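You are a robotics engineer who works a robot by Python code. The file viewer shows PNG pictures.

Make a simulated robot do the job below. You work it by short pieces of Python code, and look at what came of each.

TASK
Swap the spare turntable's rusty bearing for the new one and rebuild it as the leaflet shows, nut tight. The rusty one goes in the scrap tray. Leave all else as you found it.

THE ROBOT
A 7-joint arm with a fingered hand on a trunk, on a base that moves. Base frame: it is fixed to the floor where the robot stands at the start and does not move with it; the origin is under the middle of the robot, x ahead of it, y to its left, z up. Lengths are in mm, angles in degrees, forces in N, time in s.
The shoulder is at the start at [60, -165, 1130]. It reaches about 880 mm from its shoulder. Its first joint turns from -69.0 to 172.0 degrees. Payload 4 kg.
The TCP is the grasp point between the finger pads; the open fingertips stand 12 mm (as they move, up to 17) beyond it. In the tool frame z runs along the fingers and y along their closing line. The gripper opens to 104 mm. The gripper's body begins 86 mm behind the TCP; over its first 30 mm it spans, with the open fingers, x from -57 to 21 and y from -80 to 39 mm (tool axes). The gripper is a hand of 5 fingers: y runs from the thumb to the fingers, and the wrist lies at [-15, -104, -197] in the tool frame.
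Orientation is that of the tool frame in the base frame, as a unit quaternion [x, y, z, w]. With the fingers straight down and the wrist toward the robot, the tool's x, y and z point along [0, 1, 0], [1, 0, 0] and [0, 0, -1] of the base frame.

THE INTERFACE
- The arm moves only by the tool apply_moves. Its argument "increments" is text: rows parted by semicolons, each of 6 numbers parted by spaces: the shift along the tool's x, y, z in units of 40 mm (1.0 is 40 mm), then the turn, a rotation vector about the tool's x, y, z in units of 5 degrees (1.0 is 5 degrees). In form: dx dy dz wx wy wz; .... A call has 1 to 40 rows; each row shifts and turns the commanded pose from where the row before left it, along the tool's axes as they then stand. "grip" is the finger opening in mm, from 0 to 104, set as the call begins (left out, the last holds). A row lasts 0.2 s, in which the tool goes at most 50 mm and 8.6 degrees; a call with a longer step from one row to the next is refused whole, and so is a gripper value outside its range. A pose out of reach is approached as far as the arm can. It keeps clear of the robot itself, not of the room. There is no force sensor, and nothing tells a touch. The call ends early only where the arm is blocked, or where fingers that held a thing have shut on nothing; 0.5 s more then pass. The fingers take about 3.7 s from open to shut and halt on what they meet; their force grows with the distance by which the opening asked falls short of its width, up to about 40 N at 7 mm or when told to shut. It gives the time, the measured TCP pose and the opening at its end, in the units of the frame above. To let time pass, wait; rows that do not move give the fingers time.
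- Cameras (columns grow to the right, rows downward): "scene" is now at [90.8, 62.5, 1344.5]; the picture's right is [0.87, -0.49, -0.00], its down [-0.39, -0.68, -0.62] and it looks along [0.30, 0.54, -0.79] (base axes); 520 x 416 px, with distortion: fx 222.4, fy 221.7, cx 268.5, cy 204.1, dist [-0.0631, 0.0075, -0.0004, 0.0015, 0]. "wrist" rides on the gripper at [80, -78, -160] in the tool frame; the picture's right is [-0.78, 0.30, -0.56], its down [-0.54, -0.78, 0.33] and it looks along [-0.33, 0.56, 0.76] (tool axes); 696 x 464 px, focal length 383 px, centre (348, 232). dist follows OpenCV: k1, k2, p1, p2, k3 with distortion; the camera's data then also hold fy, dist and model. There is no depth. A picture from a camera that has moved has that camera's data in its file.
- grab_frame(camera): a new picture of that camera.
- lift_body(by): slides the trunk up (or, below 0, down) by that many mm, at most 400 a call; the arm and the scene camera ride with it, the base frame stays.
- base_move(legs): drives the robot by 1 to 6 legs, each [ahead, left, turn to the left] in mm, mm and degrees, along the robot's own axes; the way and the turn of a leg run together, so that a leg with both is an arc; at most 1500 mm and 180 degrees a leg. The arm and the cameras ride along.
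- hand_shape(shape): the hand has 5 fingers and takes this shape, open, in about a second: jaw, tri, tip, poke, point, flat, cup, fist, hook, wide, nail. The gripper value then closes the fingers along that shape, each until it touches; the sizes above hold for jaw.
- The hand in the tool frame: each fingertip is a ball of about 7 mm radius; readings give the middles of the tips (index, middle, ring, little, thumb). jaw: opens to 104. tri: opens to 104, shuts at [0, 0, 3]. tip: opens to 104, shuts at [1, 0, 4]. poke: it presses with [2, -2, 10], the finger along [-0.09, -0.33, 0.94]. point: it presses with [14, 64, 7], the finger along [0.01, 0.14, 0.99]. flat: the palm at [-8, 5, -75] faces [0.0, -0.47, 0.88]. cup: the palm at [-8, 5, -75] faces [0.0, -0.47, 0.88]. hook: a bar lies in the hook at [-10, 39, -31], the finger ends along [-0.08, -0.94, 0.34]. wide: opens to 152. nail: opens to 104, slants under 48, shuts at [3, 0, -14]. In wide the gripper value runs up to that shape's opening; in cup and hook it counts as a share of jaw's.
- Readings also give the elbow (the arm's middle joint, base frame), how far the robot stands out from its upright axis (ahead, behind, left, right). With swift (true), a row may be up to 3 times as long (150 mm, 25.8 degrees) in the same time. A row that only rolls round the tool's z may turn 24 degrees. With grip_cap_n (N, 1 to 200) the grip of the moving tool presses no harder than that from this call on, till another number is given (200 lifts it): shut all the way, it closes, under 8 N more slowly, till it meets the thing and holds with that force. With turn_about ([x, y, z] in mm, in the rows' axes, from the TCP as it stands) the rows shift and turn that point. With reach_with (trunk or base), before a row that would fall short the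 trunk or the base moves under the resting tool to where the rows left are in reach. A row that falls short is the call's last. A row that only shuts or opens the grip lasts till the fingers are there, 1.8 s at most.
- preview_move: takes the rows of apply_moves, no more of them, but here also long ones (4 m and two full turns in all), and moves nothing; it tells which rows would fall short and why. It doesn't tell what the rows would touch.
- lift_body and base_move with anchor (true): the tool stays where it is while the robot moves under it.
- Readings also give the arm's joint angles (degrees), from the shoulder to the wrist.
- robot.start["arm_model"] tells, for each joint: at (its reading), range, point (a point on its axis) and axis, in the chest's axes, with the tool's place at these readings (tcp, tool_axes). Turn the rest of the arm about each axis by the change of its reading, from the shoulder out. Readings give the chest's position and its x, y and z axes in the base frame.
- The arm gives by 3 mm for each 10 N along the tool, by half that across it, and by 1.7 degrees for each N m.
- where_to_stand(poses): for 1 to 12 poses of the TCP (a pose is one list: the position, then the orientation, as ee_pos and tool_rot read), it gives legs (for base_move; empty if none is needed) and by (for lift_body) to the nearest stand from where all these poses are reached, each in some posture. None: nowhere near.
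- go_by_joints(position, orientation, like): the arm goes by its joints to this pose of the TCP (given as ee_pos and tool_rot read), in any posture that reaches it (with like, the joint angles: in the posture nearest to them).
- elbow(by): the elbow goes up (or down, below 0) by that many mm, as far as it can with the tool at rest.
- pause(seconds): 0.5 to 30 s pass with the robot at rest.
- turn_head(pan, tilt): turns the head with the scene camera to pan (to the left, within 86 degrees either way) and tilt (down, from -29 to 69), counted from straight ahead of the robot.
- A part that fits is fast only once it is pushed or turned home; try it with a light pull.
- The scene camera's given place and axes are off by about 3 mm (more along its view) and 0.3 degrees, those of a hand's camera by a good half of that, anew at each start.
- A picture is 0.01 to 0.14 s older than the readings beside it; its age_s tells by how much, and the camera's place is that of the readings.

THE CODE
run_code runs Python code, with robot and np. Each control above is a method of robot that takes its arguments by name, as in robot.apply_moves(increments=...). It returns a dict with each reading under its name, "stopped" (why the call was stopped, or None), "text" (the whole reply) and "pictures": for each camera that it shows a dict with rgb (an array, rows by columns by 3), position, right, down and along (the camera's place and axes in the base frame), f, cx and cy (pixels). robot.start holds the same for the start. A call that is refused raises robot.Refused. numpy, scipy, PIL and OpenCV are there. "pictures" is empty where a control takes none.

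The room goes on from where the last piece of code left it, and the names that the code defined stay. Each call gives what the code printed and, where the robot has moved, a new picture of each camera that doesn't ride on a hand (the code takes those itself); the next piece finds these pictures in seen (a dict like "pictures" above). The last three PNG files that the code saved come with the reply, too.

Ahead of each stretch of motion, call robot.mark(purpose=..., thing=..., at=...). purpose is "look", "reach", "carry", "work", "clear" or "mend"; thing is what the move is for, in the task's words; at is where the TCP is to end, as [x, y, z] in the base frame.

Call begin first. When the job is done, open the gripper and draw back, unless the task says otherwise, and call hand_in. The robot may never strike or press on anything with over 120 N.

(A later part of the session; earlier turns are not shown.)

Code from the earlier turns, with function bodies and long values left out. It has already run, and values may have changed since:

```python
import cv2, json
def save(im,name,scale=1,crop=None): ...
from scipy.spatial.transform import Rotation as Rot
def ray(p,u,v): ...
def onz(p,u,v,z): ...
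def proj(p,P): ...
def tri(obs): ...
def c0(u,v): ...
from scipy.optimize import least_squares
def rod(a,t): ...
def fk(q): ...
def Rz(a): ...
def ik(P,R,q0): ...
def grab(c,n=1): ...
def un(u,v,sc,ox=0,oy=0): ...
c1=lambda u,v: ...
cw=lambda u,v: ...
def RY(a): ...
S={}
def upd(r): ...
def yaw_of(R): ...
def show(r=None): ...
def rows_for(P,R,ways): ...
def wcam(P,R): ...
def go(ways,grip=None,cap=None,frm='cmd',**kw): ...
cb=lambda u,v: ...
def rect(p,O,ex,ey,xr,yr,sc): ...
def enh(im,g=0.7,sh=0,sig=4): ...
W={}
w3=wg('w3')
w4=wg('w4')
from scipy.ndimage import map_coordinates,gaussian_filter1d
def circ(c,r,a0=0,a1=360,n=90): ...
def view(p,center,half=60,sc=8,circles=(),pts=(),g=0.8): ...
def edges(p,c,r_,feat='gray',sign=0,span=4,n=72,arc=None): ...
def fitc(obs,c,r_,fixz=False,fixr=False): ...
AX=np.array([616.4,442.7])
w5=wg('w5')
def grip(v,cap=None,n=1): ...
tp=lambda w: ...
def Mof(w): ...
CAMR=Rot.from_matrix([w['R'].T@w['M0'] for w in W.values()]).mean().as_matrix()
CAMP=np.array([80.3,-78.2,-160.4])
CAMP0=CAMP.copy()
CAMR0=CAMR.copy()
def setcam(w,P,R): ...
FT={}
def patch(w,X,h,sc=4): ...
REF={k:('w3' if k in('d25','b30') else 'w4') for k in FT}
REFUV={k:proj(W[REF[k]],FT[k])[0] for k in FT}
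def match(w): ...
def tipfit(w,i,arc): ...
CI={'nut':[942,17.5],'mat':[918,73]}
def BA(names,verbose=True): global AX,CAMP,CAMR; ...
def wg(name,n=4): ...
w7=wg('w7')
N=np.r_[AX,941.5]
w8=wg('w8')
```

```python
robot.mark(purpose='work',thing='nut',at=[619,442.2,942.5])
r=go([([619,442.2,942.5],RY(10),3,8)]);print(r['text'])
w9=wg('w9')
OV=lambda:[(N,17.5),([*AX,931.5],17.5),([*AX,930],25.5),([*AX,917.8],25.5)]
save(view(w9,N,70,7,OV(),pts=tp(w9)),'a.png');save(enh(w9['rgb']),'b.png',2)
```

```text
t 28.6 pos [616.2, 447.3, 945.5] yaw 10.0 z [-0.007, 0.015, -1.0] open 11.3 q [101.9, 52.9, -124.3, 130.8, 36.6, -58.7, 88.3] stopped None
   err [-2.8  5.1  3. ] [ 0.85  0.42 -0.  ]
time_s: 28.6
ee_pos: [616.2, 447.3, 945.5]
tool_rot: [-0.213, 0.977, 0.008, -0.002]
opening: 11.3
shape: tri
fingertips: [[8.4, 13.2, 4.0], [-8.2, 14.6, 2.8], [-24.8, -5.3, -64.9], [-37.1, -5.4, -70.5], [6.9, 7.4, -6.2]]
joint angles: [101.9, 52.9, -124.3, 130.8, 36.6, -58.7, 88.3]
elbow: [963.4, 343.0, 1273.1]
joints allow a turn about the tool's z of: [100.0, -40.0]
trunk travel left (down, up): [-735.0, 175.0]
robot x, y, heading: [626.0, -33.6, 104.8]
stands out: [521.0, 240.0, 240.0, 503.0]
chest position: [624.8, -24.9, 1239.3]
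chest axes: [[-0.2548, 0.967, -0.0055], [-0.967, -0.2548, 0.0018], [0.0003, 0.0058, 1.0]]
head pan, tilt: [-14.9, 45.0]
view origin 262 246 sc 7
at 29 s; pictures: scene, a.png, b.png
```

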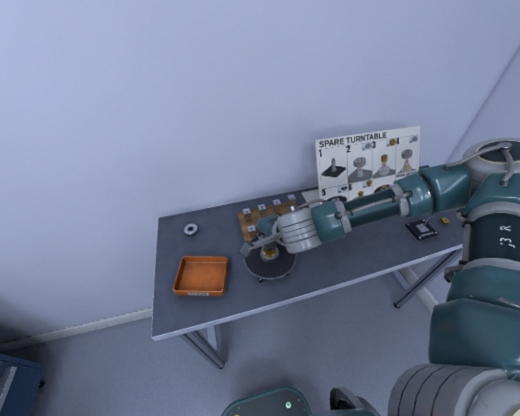

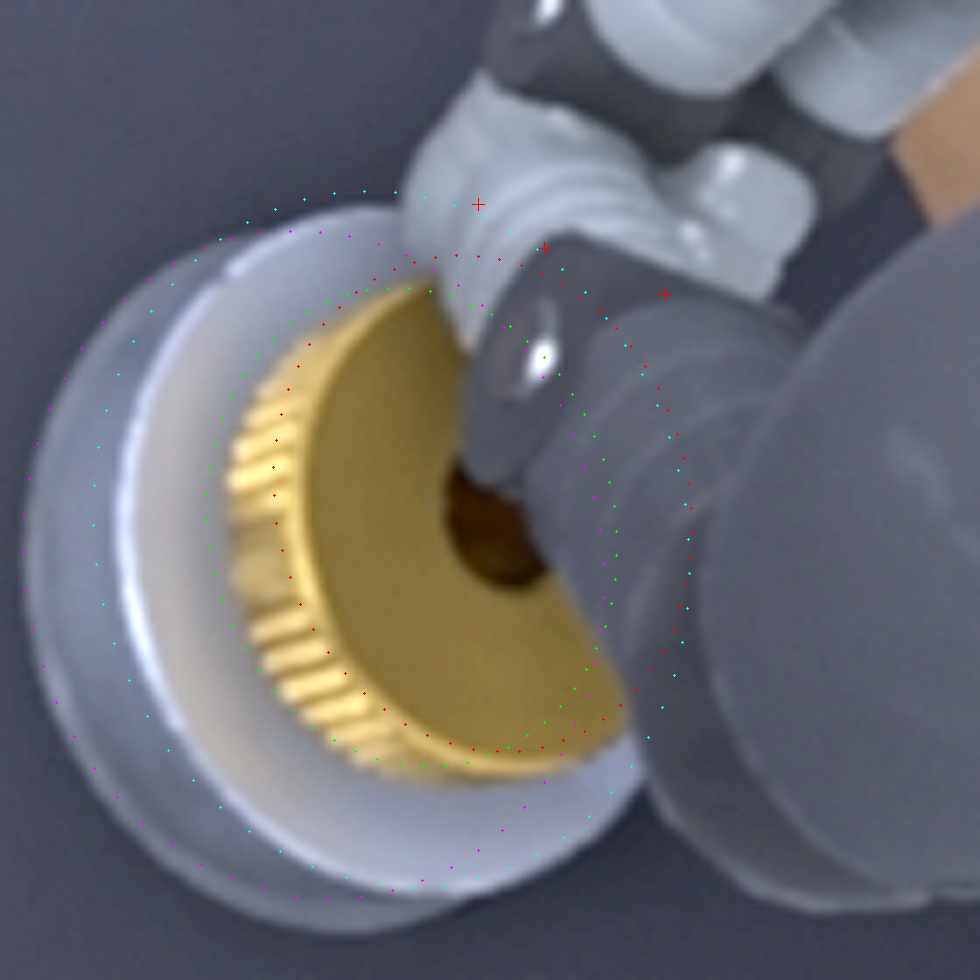

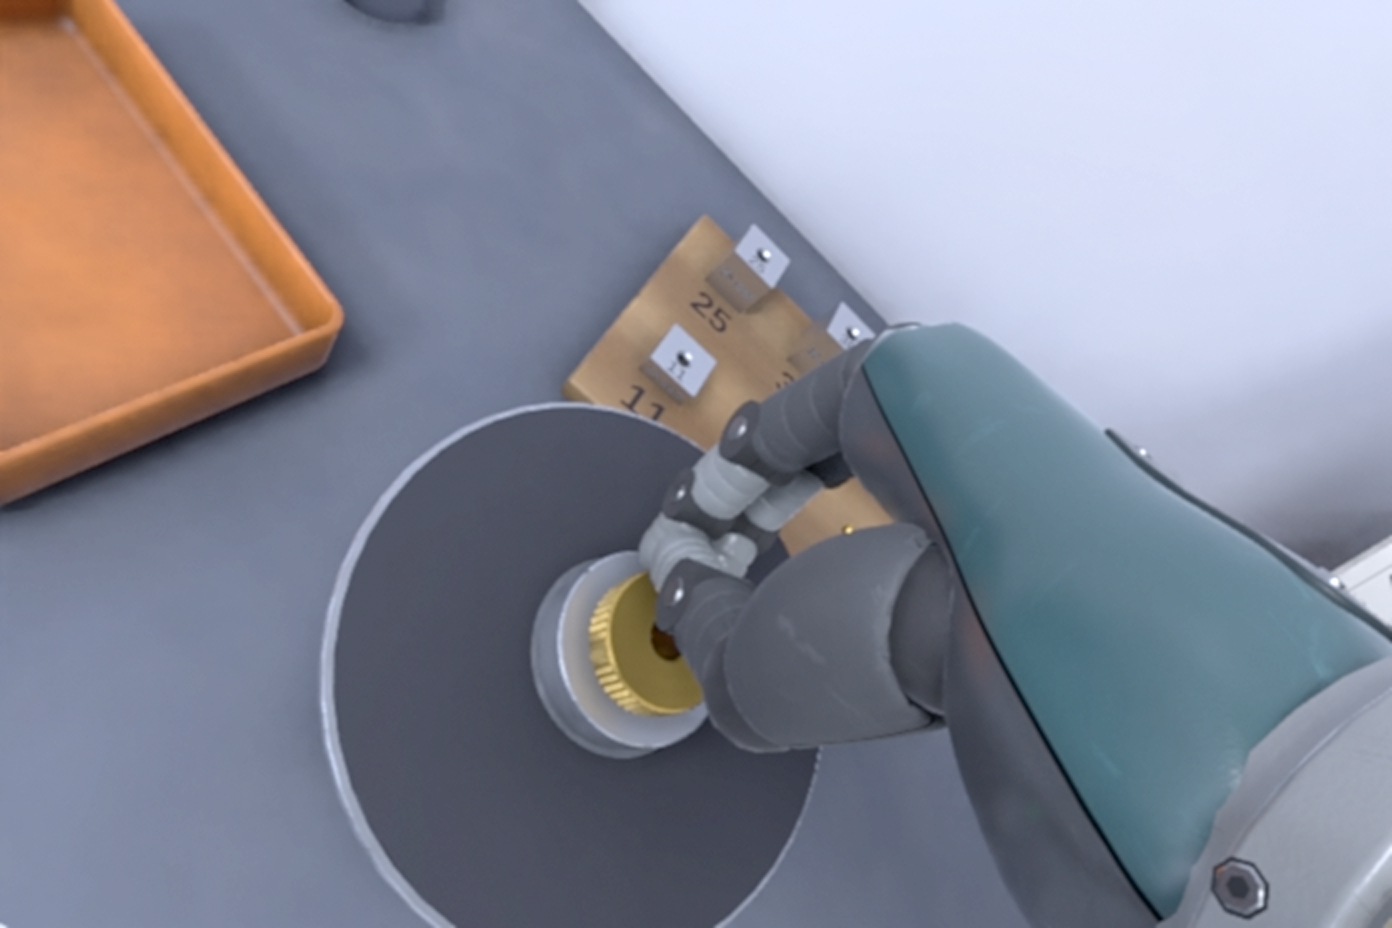

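```python
robot.mark(purpose='mend',thing='nut',at=[619,442.2,942.5])
r=grip(48);print(r['robot x, y, heading'])
w10=wg('w10');p10=grab('scene',6)
print(w10['m'].keys(),w9['m'].keys())
save(view(w10,N,70,7,OV(),pts=tp(w10)),'a.png');save(view(p10,N,40,12),'b.png')
for n in ('w7','w10'):
    w=W[n];w['c']={'mat':edges(w,[*AX,918],73,'gray',1,5,arc=[(80,280)])}
    w['t']=[(w['tips'][i],tipfit(w,i,(160,300))[0][:2]) for i in (0,1)]
w7['c']['nut']=edges(w7,N,17.5,'yellow',-1,4,arc=[(-70,125)])
BA(['w1','w2','w3','w4','w5','w6','w7','w9','w10'])
for w in (w7,w8,w10): print(fitc([(w,edges(w,N,17.5,'yellow',-1,5,arc=[(-70,125)]))],N,CI['nut'][1],fixr=True),fitc([(w,edges(w,N,17.5,'yellow',-1,5,arc=[(-70,125)]))],np.r_[AX,CI['nut'][0]],CI['nut'][1],fixz=True))
```

```text
t 30.4 pos [619.6, 440.4, 943.5] yaw 10.1 z [0.002, 0.002, -1.0] open 49.9 q [101.8, 52.8, -124.6, 130.8, 37.2, -58.7, 88.0] stopped None
   tips [[9.6, 31.7, 3.8], [-8.7, 32.4, 3.6], [-24.8, -7.3, -55.0], [-35.2, -7.8, -62.2], [0.3, -31.9, 2.0]] err [ 0.6 -1.8  1. ]
[625.9, -33.9, 104.8]
dict_keys(['d25', 'b11']) dict_keys(['d25', 'b11'])
view origin 268 232 sc 7
view origin 231 210 sc 12
w1 [ 0.63 -0.08  0.19 -0.01 -0.06 -0.02]
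w2 [ 0.31  0.49  0.26  0.05 -0.05 -0.05]
w3 [ 0.59 -0.37 -0.16 -0.15 -0.03 -0.06]
w4 [ 0.07  0.05 -0.05 -0.01  0.03  0.04]
w5 [-0.41 -0.44  0.04  0.12 -0.06  0.09]
w6 [-0.02  1.16 -0.07  0.12  0.08  0.06]
w7 [-0.24 -0.27  0.45  0.05 -0.02 -0.02]
w9 [-0.3  -0.13 -0.17 -0.03  0.    0.02]
w10 [-0.52  0.01 -0.5  -0.01 -0.02 -0.03]
rms 0.4516084950430939 mount [-1.05  1.26  0.28  0.15  0.1  -0.22] sd [0.45 0.49 0.6  0.08 0.06 0.18]
board 860.4022746392787 AX [619.92 442.69] {'nut': array([940.93,  17.59]), 'mat': array([917.19,  72.84])} sd [0.86 0.3  0.25 0.66 0.07 0.69 0.22]
(array([619.97, 442.74, 940.89,  17.59]), 0.07, 39) (array([619.95, 442.75, 940.92,  17.58]), 0.07, 39)
(array([620.38, 441.2 , 940.42,  17.59]), 0.1, 39) (array([620.06, 441.32, 941.52,  17.52]), 0.1, 39)
(array([620.08, 442.8 , 941.13,  17.59]), 0.11, 39) (array([620.14, 442.94, 941.2 ,  17.6 ]), 0.11, 39)
at 30 s; pictures: scene, a.png, b.png
```

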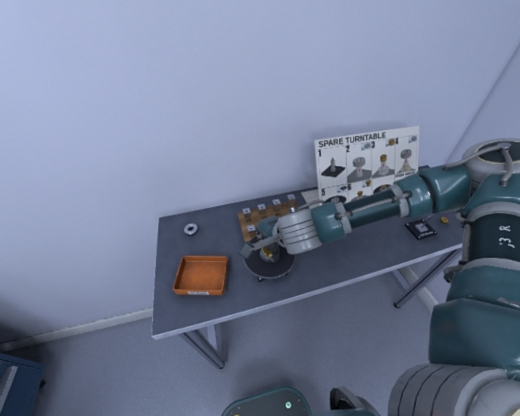

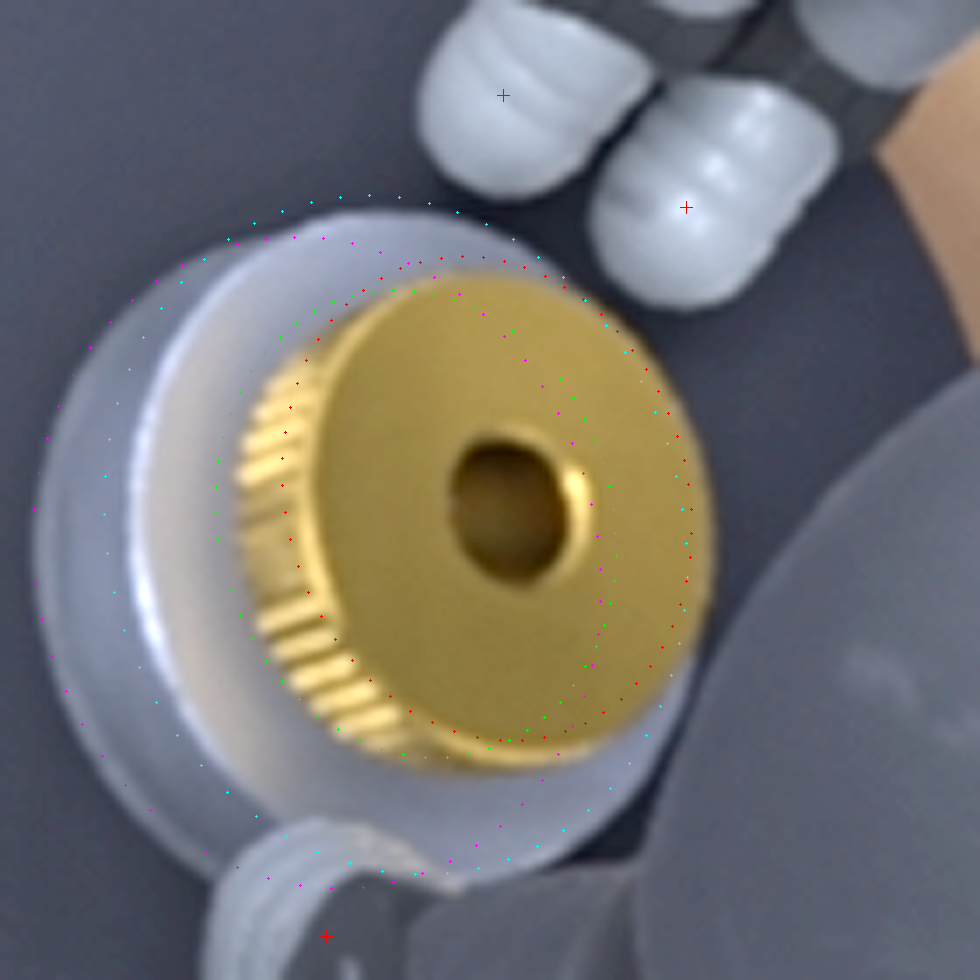

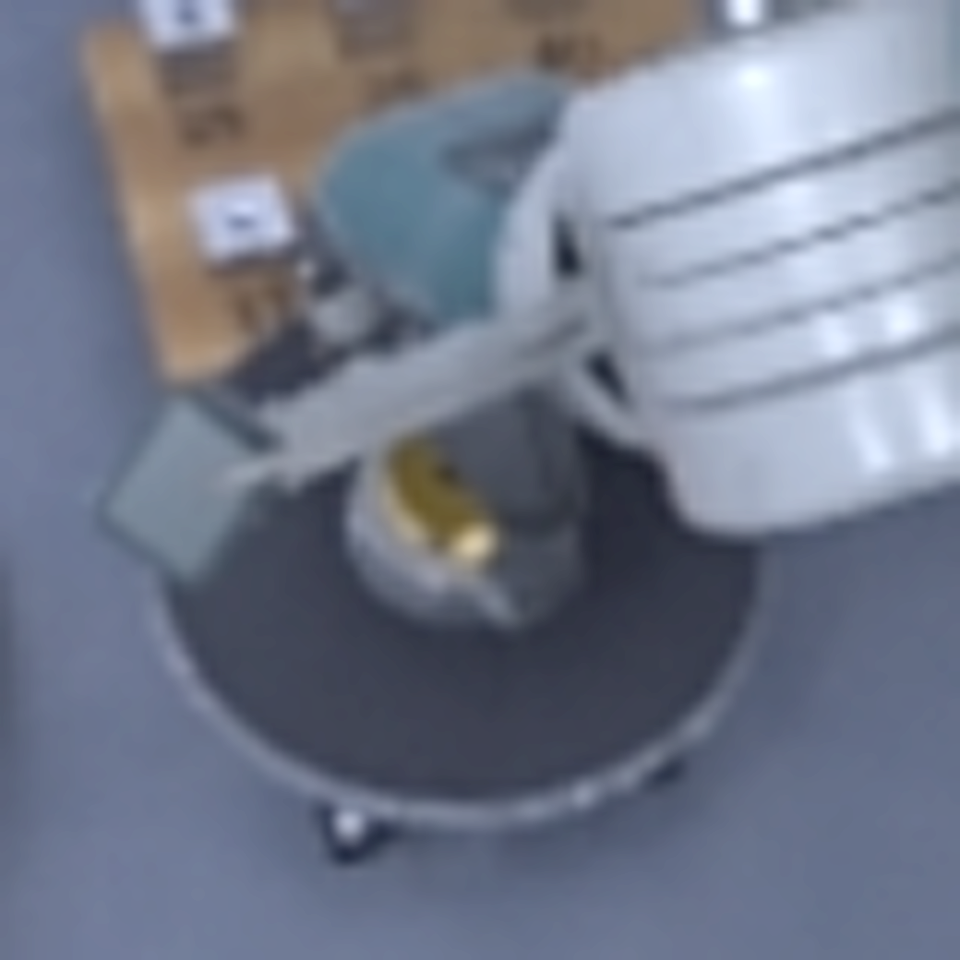

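```python
def fitzr(obs,z,r_,ax=None):
    ax=AX if ax is None else ax
    rays=[(np.array(p['position']),np.array([ray(p,*q)[1] for q in E])) for p,E in obs if len(E)]
    def f(x): return np.concatenate([np.linalg.norm((O+D*((x[0]-O[2])/D[:,2])[:,None])[:,:2]-ax,axis=1)-x[1] for O,D in rays])
    zz=least_squares(f,[z,r_],loss='soft_l1',f_scale=.15);return zz.x.round(2),round(float(np.median(np.abs(zz.fun))),2),len(zz.fun)
for w in (w3,w4,w5,w7,w10):
    print('hub',fitzr([(w,edges(w,[*AX,928.5],25.5,'gray',-1,3,arc=[(80,230),(280,330)]))],929,25.5),'nut',fitzr([(w,edges(w,[*AX,941],17.6,'yellow',-1,3,arc=[(-70,125)]))],941,17.6),'nutbot',fitzr([(w,edges(w,[*AX,931],17.8,'yellow',-1,3,arc=[(130,280)]))],931,17.6))
N=np.r_[AX,941]
save(view(w10,N,70,7,[(N,17.6),([*AX,931],18),([*AX,928.5],25.5),([*AX,917.2],26)],pts=tp(w10)),'a.png')
rows,_,_=rows_for(S['P'],S['R'],[([*AX,940],RY(a),100,20) for a in (10,90,170,250)])
print(robot.preview_move(increments=rows)['text'])
```

```text
hub (array([930.6 ,  25.28]), 0.07, 40) nut (array([940.8,  17.6]), 0.05, 39) nutbot (array([932.  ,  17.17]), 0.21, 29)
hub (array([929.99,  25.26]), 0.03, 40) nut (array([940.85,  17.55]), 0.09, 39) nutbot (array([933.17,  17.77]), 0.08, 30)
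hub (array([929.6 ,  25.26]), 0.06, 42) nut (array([941.04,  17.58]), 0.1, 39) nutbot (array([932.89,  17.95]), 0.07, 29)
hub (array([929.58,  25.26]), 0.04, 42) nut (array([940.93,  17.61]), 0.09, 39) nutbot (array([932.01,  17.63]), 0.04, 29)
hub (array([930.09,  25.24]), 0.05, 42) nut (array([941.45,  17.52]), 0.08, 39) nutbot (array([932.12,  17.66]), 0.13, 29)
view origin 271 234 sc 7
would fall short: row 13 (row 13: joint 7 at its end (1 is at the shoulder); short by 1.0 mm and 6.0 degrees; another posture of the arm reaches the last pose; with reach_with the robot looks for a place from which the rows are in reach)
fingertips at the last pose, as now bent (base frame): [[650.0, 449.0, 935.0], [650.0, 431.0, 935.0], [609.0, 419.0, 994.0], [607.0, 408.0, 1001.0], [587.0, 446.0, 936.0]]
at 30 s; pictures: scene, a.png
```

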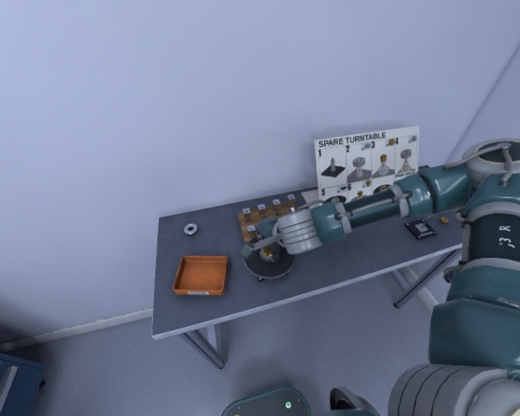

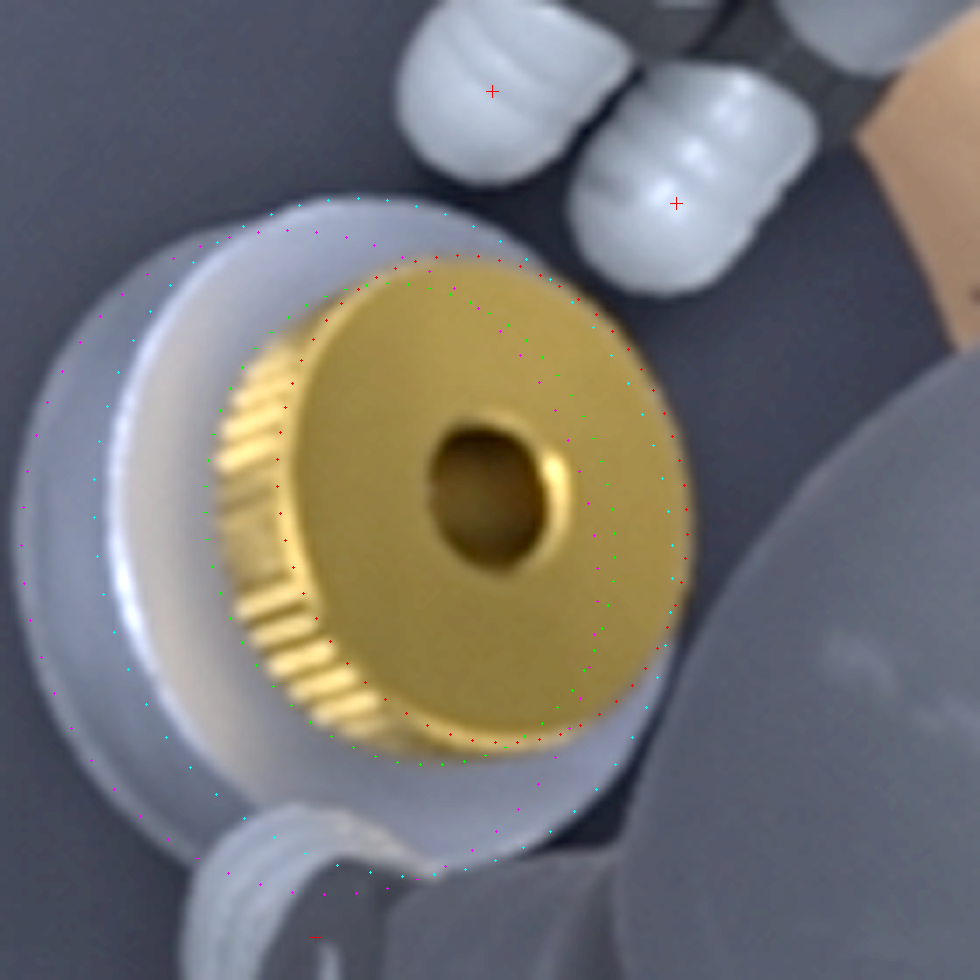

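```python
S['CP']=S['CP']+[0.2,-1.6,0.5]
def RT(a,t=-3): return RY(a)@Rot.from_euler('x',t,degrees=True).as_matrix()
def tipinfo(c=None):
    c=AX if c is None else np.array(c[:2])
    T=[S['P']+S['R']@np.array(t) for t in np.array(S['r']['fingertips'])[[0,1,4]]]
    print('   tips r,z',[(round(float(np.linalg.norm(t[:2]-c)),1),round(float(t[2]),1)) for t in T])
robot.mark(purpose='mend',thing='nut',at=[*AX,939.3])
go([([*AX,943],RT(10),1,1),([*AX,939.3],RT(10),1.5)],grip=39);tipinfo()
grip(0,cap=20);tipinfo()
w11=wg('w11')
OV=lambda:[(N,17.6),([*AX,932],17.8),([*AX,929.8],25.3),([*AX,917.2],26)]
save(view(w11,N,70,7,OV(),pts=tp(w11)),'a.png')
```

```text
t 32.1 pos [619.0, 441.4, 939.8] yaw 10.1 z [-0.02, 0.047, -0.999] open 40.6 q [99.8, 54.1, -124.5, 131.7, 31.6, -59.0, 90.1] stopped None
   err [-0.9 -1.3  0.5] [-0.05 -0.08  0.13]
   tips r,z [(28.1, 937.1), (27.2, 937.2), (31.2, 935.4)]
t 33.6 pos [619.5, 442.9, 940.4] yaw 10.1 z [-0.022, 0.046, -0.999] open 32.8 q [99.9, 54.1, -124.4, 131.8, 31.8, -59.0, 90.0] stopped None
   tips [[9.3, 21.3, 3.5], [-9.3, 25.2, 3.8], [-25.0, -7.9, -60.3], [-36.1, -7.8, -66.2], [0.3, -23.9, 1.2]] err [-0.4  0.2  1.1]
   tips r,z [(23.8, 938.0), (27.3, 937.9), (23.5, 938.0)]
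view origin 270 235 sc 7
at 34 s; pictures: scene, a.png
```

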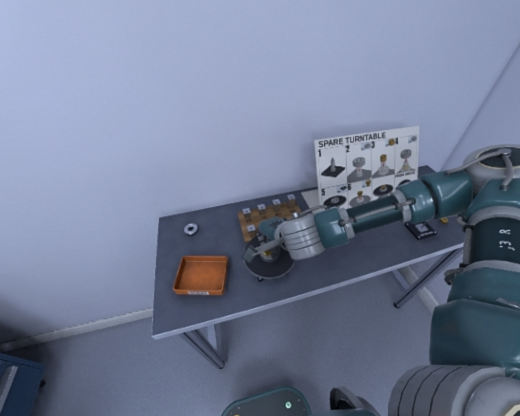

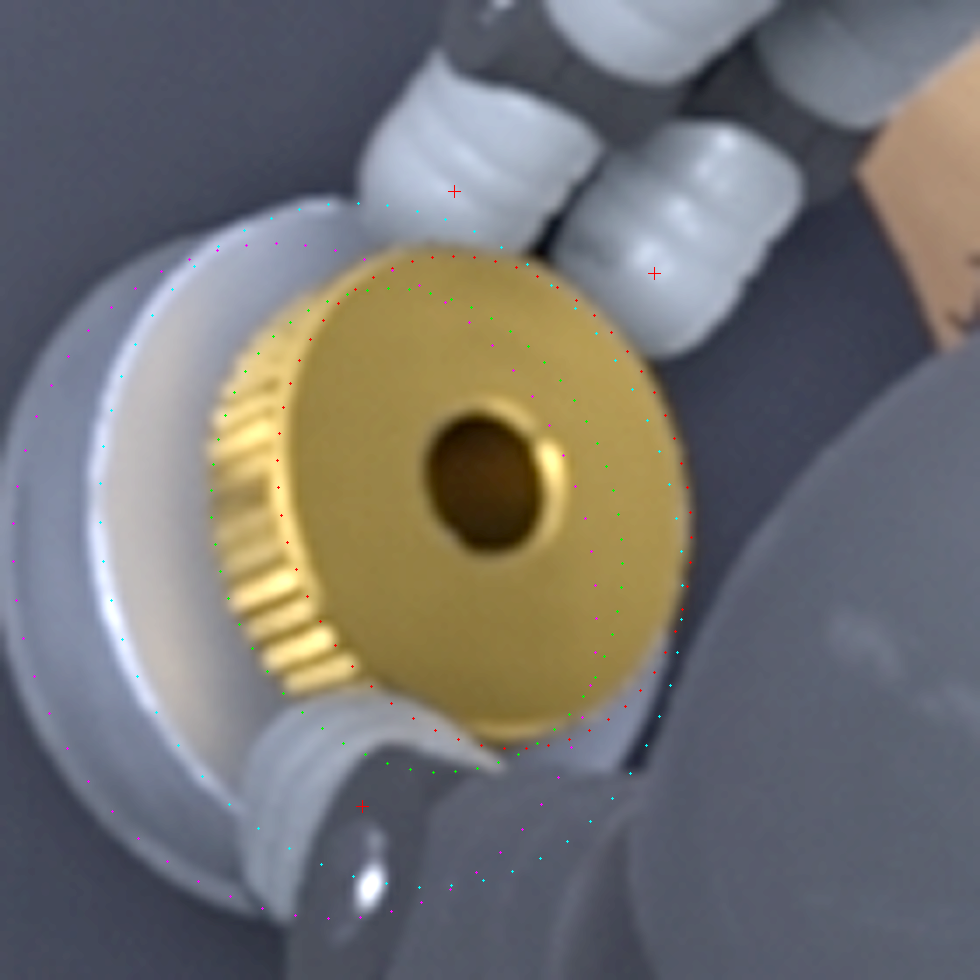

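```python
def turn(a0,a1,z0,z1,c=None,t=-3,st=8):
    c=AX if c is None else c
    n=int(np.ceil(abs(a1-a0)/st));return [([c[0],c[1],z0+(z1-z0)*i/n],RT(a0+(a1-a0)*i/n,t),30,8.5) for i in range(1,n+1)]
def nutz(w,z=941):
    m=fitc([(w,edges(w,[*AX,917.2],72.84,'gray',1,6,arc=[(70,290)]))],[*AX,917.2],72.84,fixr=True)
    E=edges(w,[*AX,z],17.6,'yellow',-1,6,arc=[(-60,125)])
    n=fitc([(w,E)],[*AX,z],17.6,fixr=True);print('   mat',m,'nut',n)
    # height along the view ray where it meets the platter's axis
    o=w['position'];d=n[0][:3]-o;k=((m[0][:2]-o[:2])@d[:2])/(d[:2]@d[:2]);X=o+k*d;print('   nut over mat %.2f'%(X[2]-m[0][2]),'side',(X[:2]-m[0][:2]).round(2))
for w in (w7,w10,w11): nutz(w)
robot.mark(purpose='work',thing='nut',at=[*AX,939.5])
go(turn(10,80,939.3,939.5));tipinfo()
w12=wg('w12');nutz(w12)
save(view(w12,N,70,7,OV(),pts=tp(w12)),'a.png')
```

```text
mat (array([619.91, 442.63, 917.08,  72.84]), 0.04, 37) nut (array([620.14, 442.7 , 940.68,  17.6 ]), 0.06, 37)
   nut over mat 23.88 side [0.05 0.14]
   mat (array([620.03, 442.56, 917.67,  72.84]), 0.05, 37) nut (array([620.22, 443.23, 940.59,  17.6 ]), 0.1, 37)
   nut over mat 23.91 side [-0.06  0.02]
   mat (array([619.35, 441.85, 919.01,  72.84]), 0.1, 36) nut (array([619.27, 443.77, 940.16,  17.6 ]), 0.15, 37)
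   nut over mat 23.56 side [-0.64  0.21]
t 35.8 pos [619.4, 442.7, 940.4] yaw 79.5 z [-0.049, -0.009, -0.999] open 32.5 q [94.6, 59.5, -114.8, 110.0, 115.1, -37.5, -47.5] stopped None
   err [-0.5  0.   0.9] [-0.29 -0.17 -0.46]
   tips r,z [(24.4, 938.0), (26.7, 938.7), (23.3, 937.8)]
   mat (array([620.65, 441.08, 919.49,  72.84]), 0.08, 35) nut (array([618.01, 442.46, 939.7 ,  17.6 ]), 0.1, 37)
   nut over mat 24.16 side [-0.34 -0.43]
view origin 270 235 sc 7
at 36 s; pictures: scene, a.png
```

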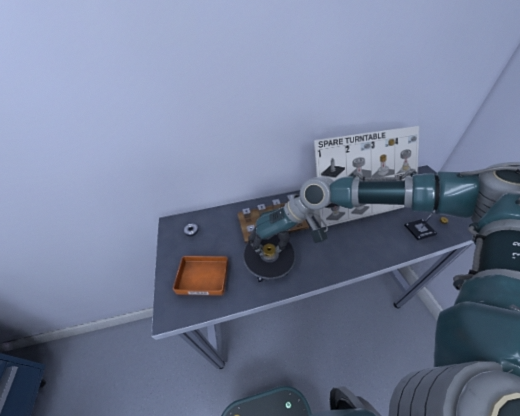

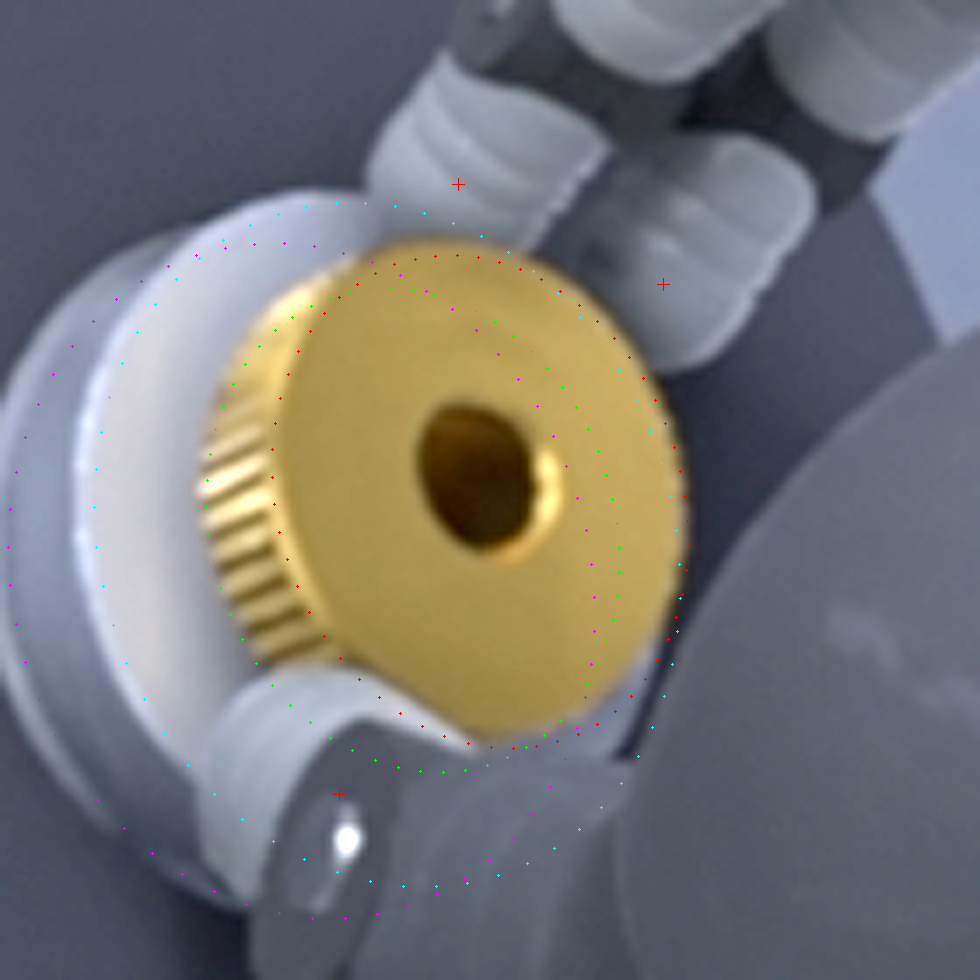

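```python
print(w11['tips'][[0,1,4]],w12['tips'][[0,1,4]]);print(S['r']['text'])
w12=wg('w12',12)
def top(w,c,h=22,sc=10): return rect(w,c,[1,0,0],[0,1,0],(-h,h),(-h,h),sc)
def hp(im):
    g=im.astype(np.float32)[...,:2].mean(2);g=cv2.GaussianBlur(g,(0,0),4)/cv2.GaussianBlur(g,(0,0),25);return np.repeat(np.clip(128+(g-1)*3000,0,255).astype(np.uint8)[...,None],3,2)
ims=[top(w,[*AX,941.5]) for w in (w7,w10,w11,w12)]
save(np.vstack([np.hstack([enh(i) for i in ims]),np.hstack([hp(i) for i in ims])]),'a.png')
save(enh(w12['rgb']),'b.png',2)
```

```text
[[  9.3  21.3   3.5]
 [ -9.3  25.2   3.8]
 [  0.3 -23.9   1.2]] [[  9.2  22.    3.5]
 [ -9.9  24.2   2.9]
 [  2.1 -23.8   1.4]]
time_s: 35.8
ee_pos: [619.4, 442.7, 940.4]
tool_rot: [0.732, -0.681, -0.015, 0.02]
opening: 32.5
shape: tri
fingertips: [[9.2, 22.0, 3.5], [-9.9, 24.2, 2.9], [-24.6, -3.9, -66.1], [-37.4, -4.8, -71.2], [2.1, -23.8, 1.4]]
joint angles: [94.6, 59.5, -114.8, 110.0, 115.1, -37.5, -47.5]
elbow: [993.1, 323.2, 1246.1]
joints allow a turn about the tool's z of: [10.0, -160.0]
trunk travel left (down, up): [-735.0, 175.0]
robot x, y, heading: [625.9, -33.9, 104.8]
stands out: [525.0, 240.0, 240.0, 528.0]
chest position: [626.0, -28.6, 1241.4]
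chest axes: [[-0.2553, 0.9669, -0.0019], [-0.9669, -0.2553, 0.003], [0.0025, 0.0026, 1.0]]
head pan, tilt: [-14.9, 45.0]
at 36 s; pictures: a.png, b.png
```

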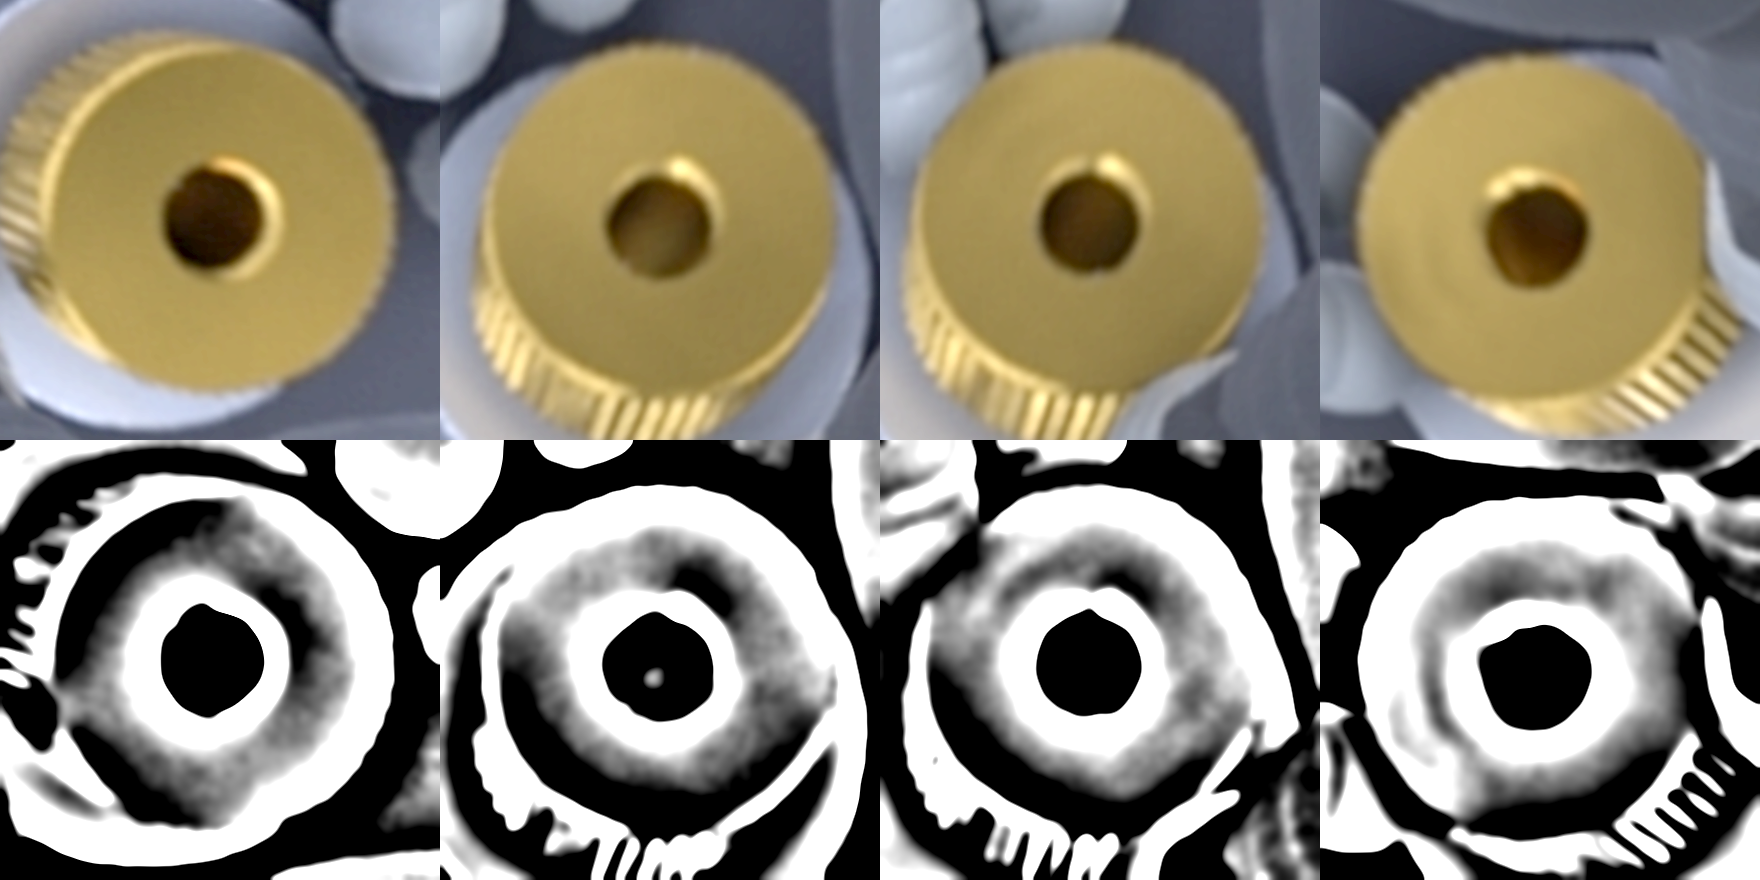

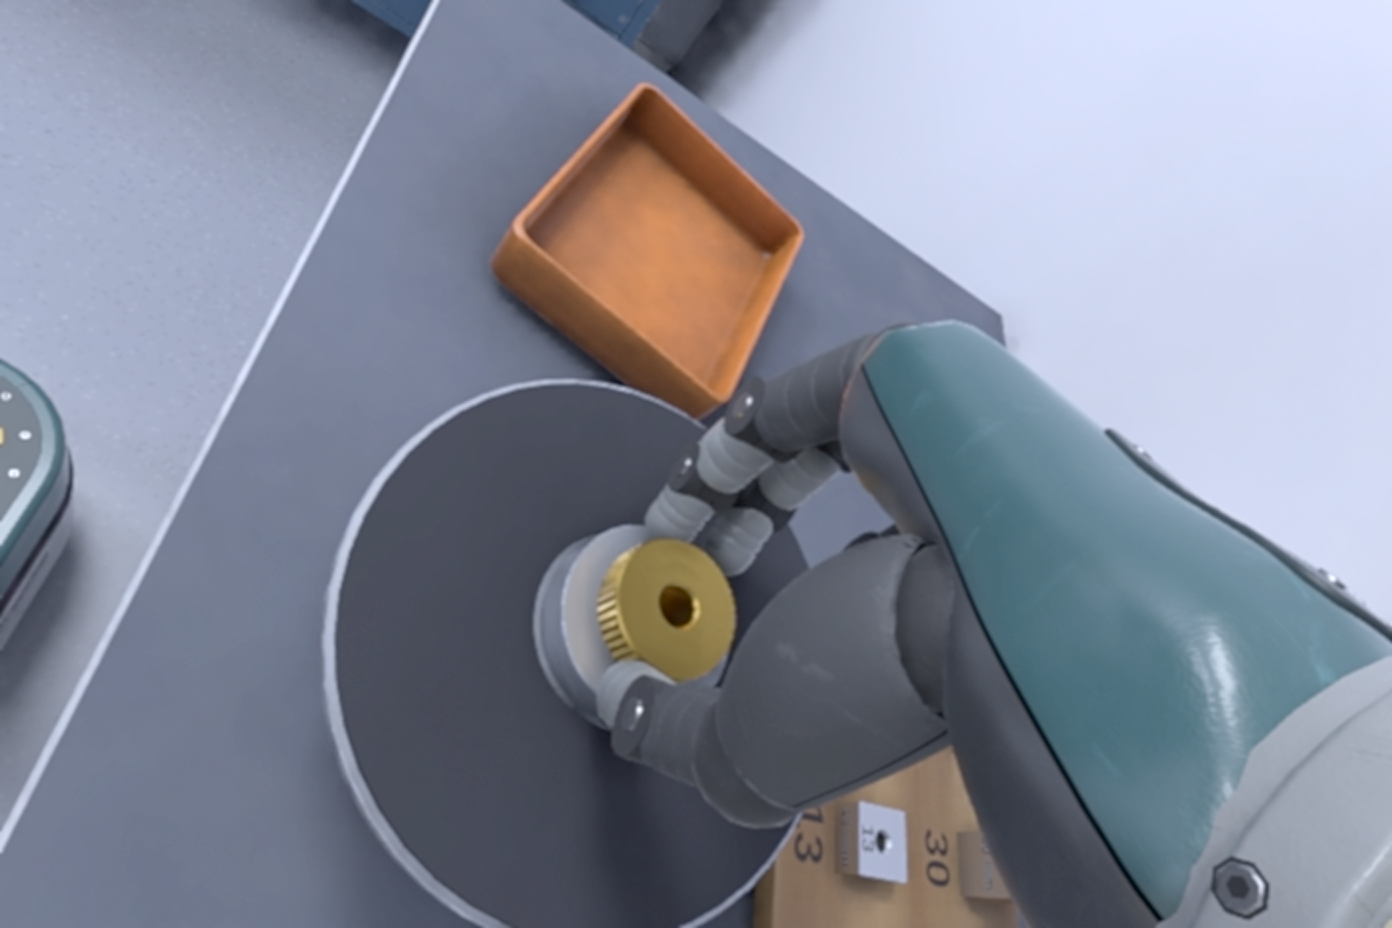

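```python
robot.mark(purpose='work',thing='nut',at=[*AX,940.3])
go(turn(80,225,939.5,940.3));tipinfo()
w13=wg('w13',6);nutz(w13);print(w13['tips'])
def knurl(w,z=941):
    E=edges(w,[*AX,z],17.6,'yellow',-1,6,arc=[(-60,125)]);c=fitc([(w,E)],[*AX,z],17.6,fixz=True)[0]
    a0=np.degrees(np.arctan2(w['R'][1,0],w['R'][0,0]))
    A,Z=np.meshgrid(np.radians(a0+np.arange(-20,85,.1)),np.arange(0,-10,-.05))
    X=np.stack([c[0]+(c[3]+.2)*np.cos(A),c[1]+(c[3]+.2)*np.sin(A),z+Z],-1)
    uv=proj(w,X.reshape(-1,3)).reshape(*A.shape,2).astype(np.float32)
    return enh(cv2.remap(w['rgb'],uv[...,0],uv[...,1],cv2.INTER_LANCZOS4))
save(np.vstack([knurl(w) for w in (w11,w12,w13)]),'b.png')
save(view(w13,N,70,7,OV(),pts=tp(w13)),'a.png')
```

```text
t 40.2 pos [618.5, 441.4, 940.6] yaw -135.1 z [0.042, -0.025, -0.999] open 32.5 q [91.6, 23.9, -110.8, 88.7, 104.9, -107.7, -160.8] stopped None
   err [-1.4 -1.3  0.3] [ 0.12  0.2  -0.11]
   tips r,z [(22.8, 938.2), (26.5, 938.5), (24.3, 938.1)]
   mat (array([618.55, 442.85, 919.59,  72.84]), 0.15, 36) nut (array([619.61, 440.92, 940.52,  17.6 ]), 0.11, 37)
   nut over mat 23.82 side [0.44 0.13]
[[  9.2  22.    3.5]
 [ -9.6  24.3   3.3]
 [-24.6  -3.9 -66.1]
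 [-37.4  -4.8 -71.2]
 [  2.1 -23.8   1.4]]
view origin 267 232 sc 7
at 41 s; pictures: scene, b.png, a.png
```

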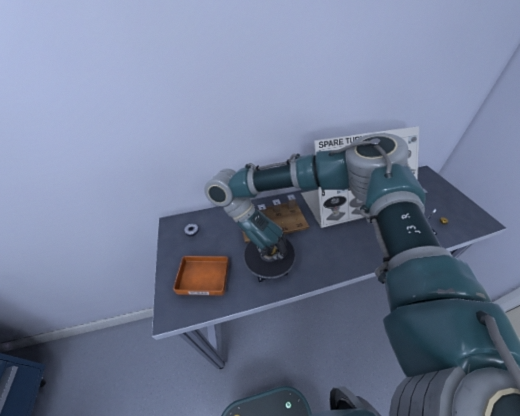

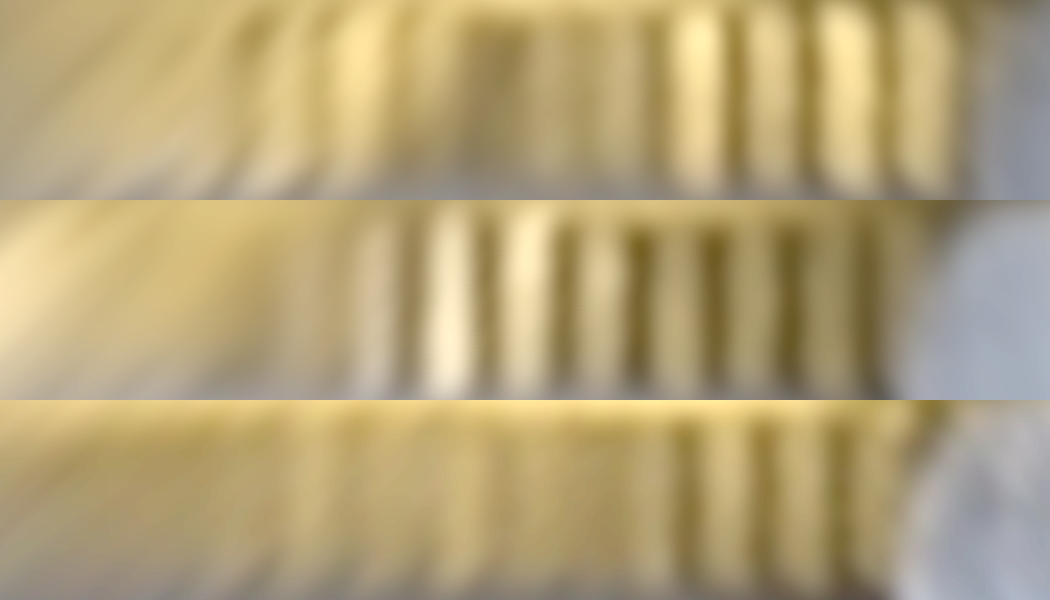

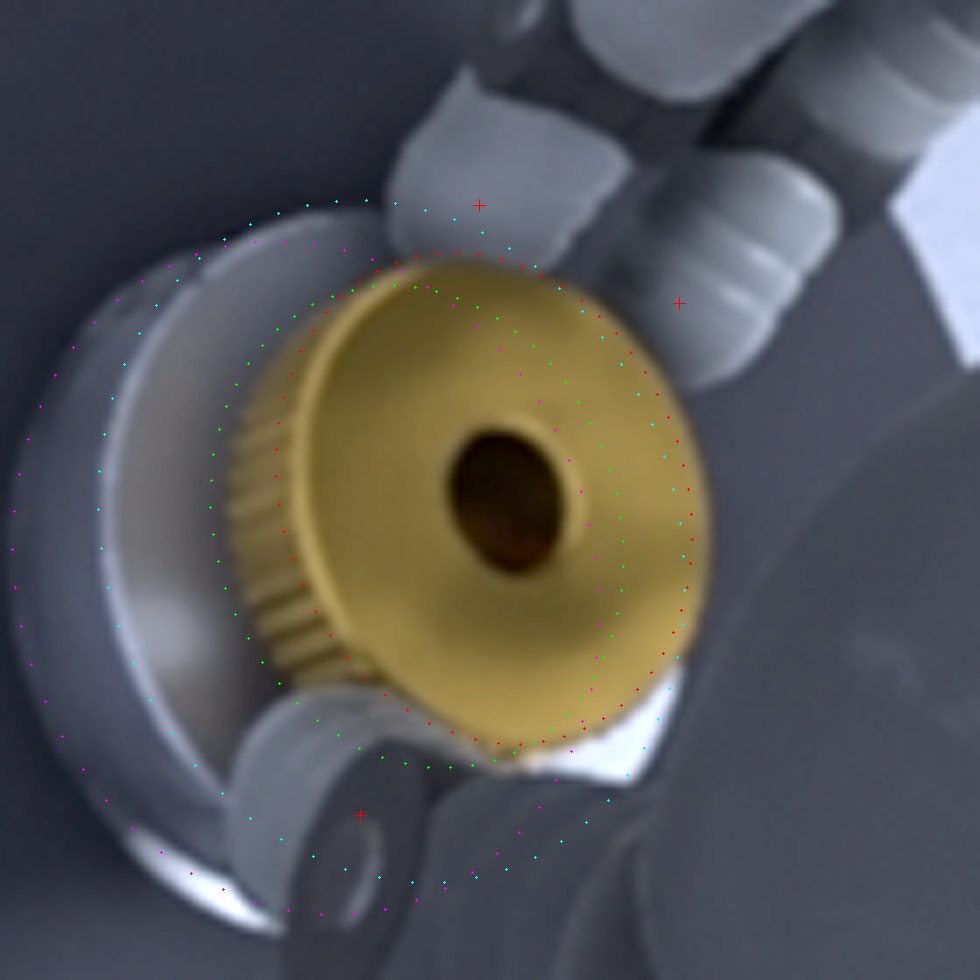

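```python
def kphase(w,z=941):
    k=knurl(w,z).astype(float)[50:160].mean((0,2));k=k-gaussian_filter1d(k,45);a=np.arange(-20,85,.1)
    win=np.exp(-((a-50)/17)**4);c=(k*win*np.exp(2j*np.pi*a/7.5)).sum()/win.sum()
    ph=np.angle(c)/2/np.pi*7.5;a0=np.degrees(np.arctan2(w['R'][1,0],w['R'][0,0]))
    return 'hand %.1f world %.1f amp %.1f'%(ph%7.5,(ph+a0)%7.5,abs(c))
for n in ('w4','w5','w6','w7','w8','w10','w11','w12','w13'): print(n,kphase(W[n]))
print(S['r']['text'])
```

```text
w4 hand 1.2 world 3.2 amp 10.9
w5 hand 6.5 world 1.2 amp 1.5
w6 hand 0.8 world 2.7 amp 7.2
w7 hand 0.7 world 2.9 amp 2.6
w8 hand 4.8 world 7.0 amp 3.6
w10 hand 5.0 world 7.3 amp 12.2
w11 hand 4.6 world 6.9 amp 14.4
w12 hand 2.7 world 6.9 amp 17.0
w13 hand 0.1 world 7.1 amp 8.6
time_s: 40.2
ee_pos: [618.5, 441.4, 940.6]
tool_rot: [0.868, 0.496, 0.012, 0.021]
opening: 32.5
shape: tri
fingertips: [[9.2, 22.0, 3.5], [-9.6, 24.3, 3.3], [-24.6, -3.9, -66.1], [-37.4, -4.8, -71.2], [2.1, -23.8, 1.4]]
joint angles: [91.6, 23.9, -110.8, 88.7, 104.9, -107.7, -160.8]
elbow: [801.6, 404.2, 1242.7]
joints allow a turn about the tool's z of: [160.0, -10.0]
trunk travel left (down, up): [-735.0, 175.0]
robot x, y, heading: [625.9, -33.9, 104.8]
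stands out: [588.0, 240.0, 240.0, 363.0]
chest position: [625.4, -29.1, 1241.2]
chest axes: [[-0.2551, 0.9669, -0.002], [-0.9669, -0.2551, 0.0017], [0.0011, 0.0024, 1.0]]
head pan, tilt: [-14.9, 45.0]
at 41 s; pictures: none, as the robot has not moved
```

```python
robot.mark(purpose='reach',thing='nut',at=[*AX,942.5])
grip(43)
go(turn(225,170,940.3,943));tipinfo()
w14=wg('w14',6);nutz(w14);print(kphase(w14),w14['m'].keys())
save(view(w14,N,70,7,OV(),pts=tp(w14)),'a.png');save(enh(w14['rgb']),'b.png',2)
```

```text
t 42.0 pos [618.9, 443.6, 937.1] yaw -135.0 z [0.046, -0.029, -0.999] open 46.9 q [91.4, 23.8, -110.9, 88.5, 104.8, -107.6, -160.9] stopped None
   tips [[9.0, 28.7, 4.3], [-8.7, 29.3, 4.6], [-25.6, -5.4, -57.6], [-35.9, -7.4, -63.0], [-1.5, -33.8, 3.5]] err [-1.   0.9 -3.2]
t 43.9 pos [618.7, 444.3, 941.1] yaw 170.2 z [0.006, -0.058, -0.998] open 43.5 q [88.4, 33.1, -105.7, 81.3, 124.6, -96.1, -124.8] stopped None
   err [-1.2  1.6 -1.9] [-0.32 -0.12  0.22]
   tips r,z [(28.3, 938.5), (28.0, 938.6), (31.1, 937.3)]
   mat (array([619.4 , 443.01, 918.46,  72.84]), 0.1, 38) nut (array([618.64, 440.32, 939.73,  17.6 ]), 0.14, 37)
   nut over mat 24.68 side [ 0.8  -0.59]
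hand 3.5 world 0.8 amp 5.5 dict_keys([])
view origin 268 231 sc 7
at 44 s; pictures: scene, a.png, b.png
```

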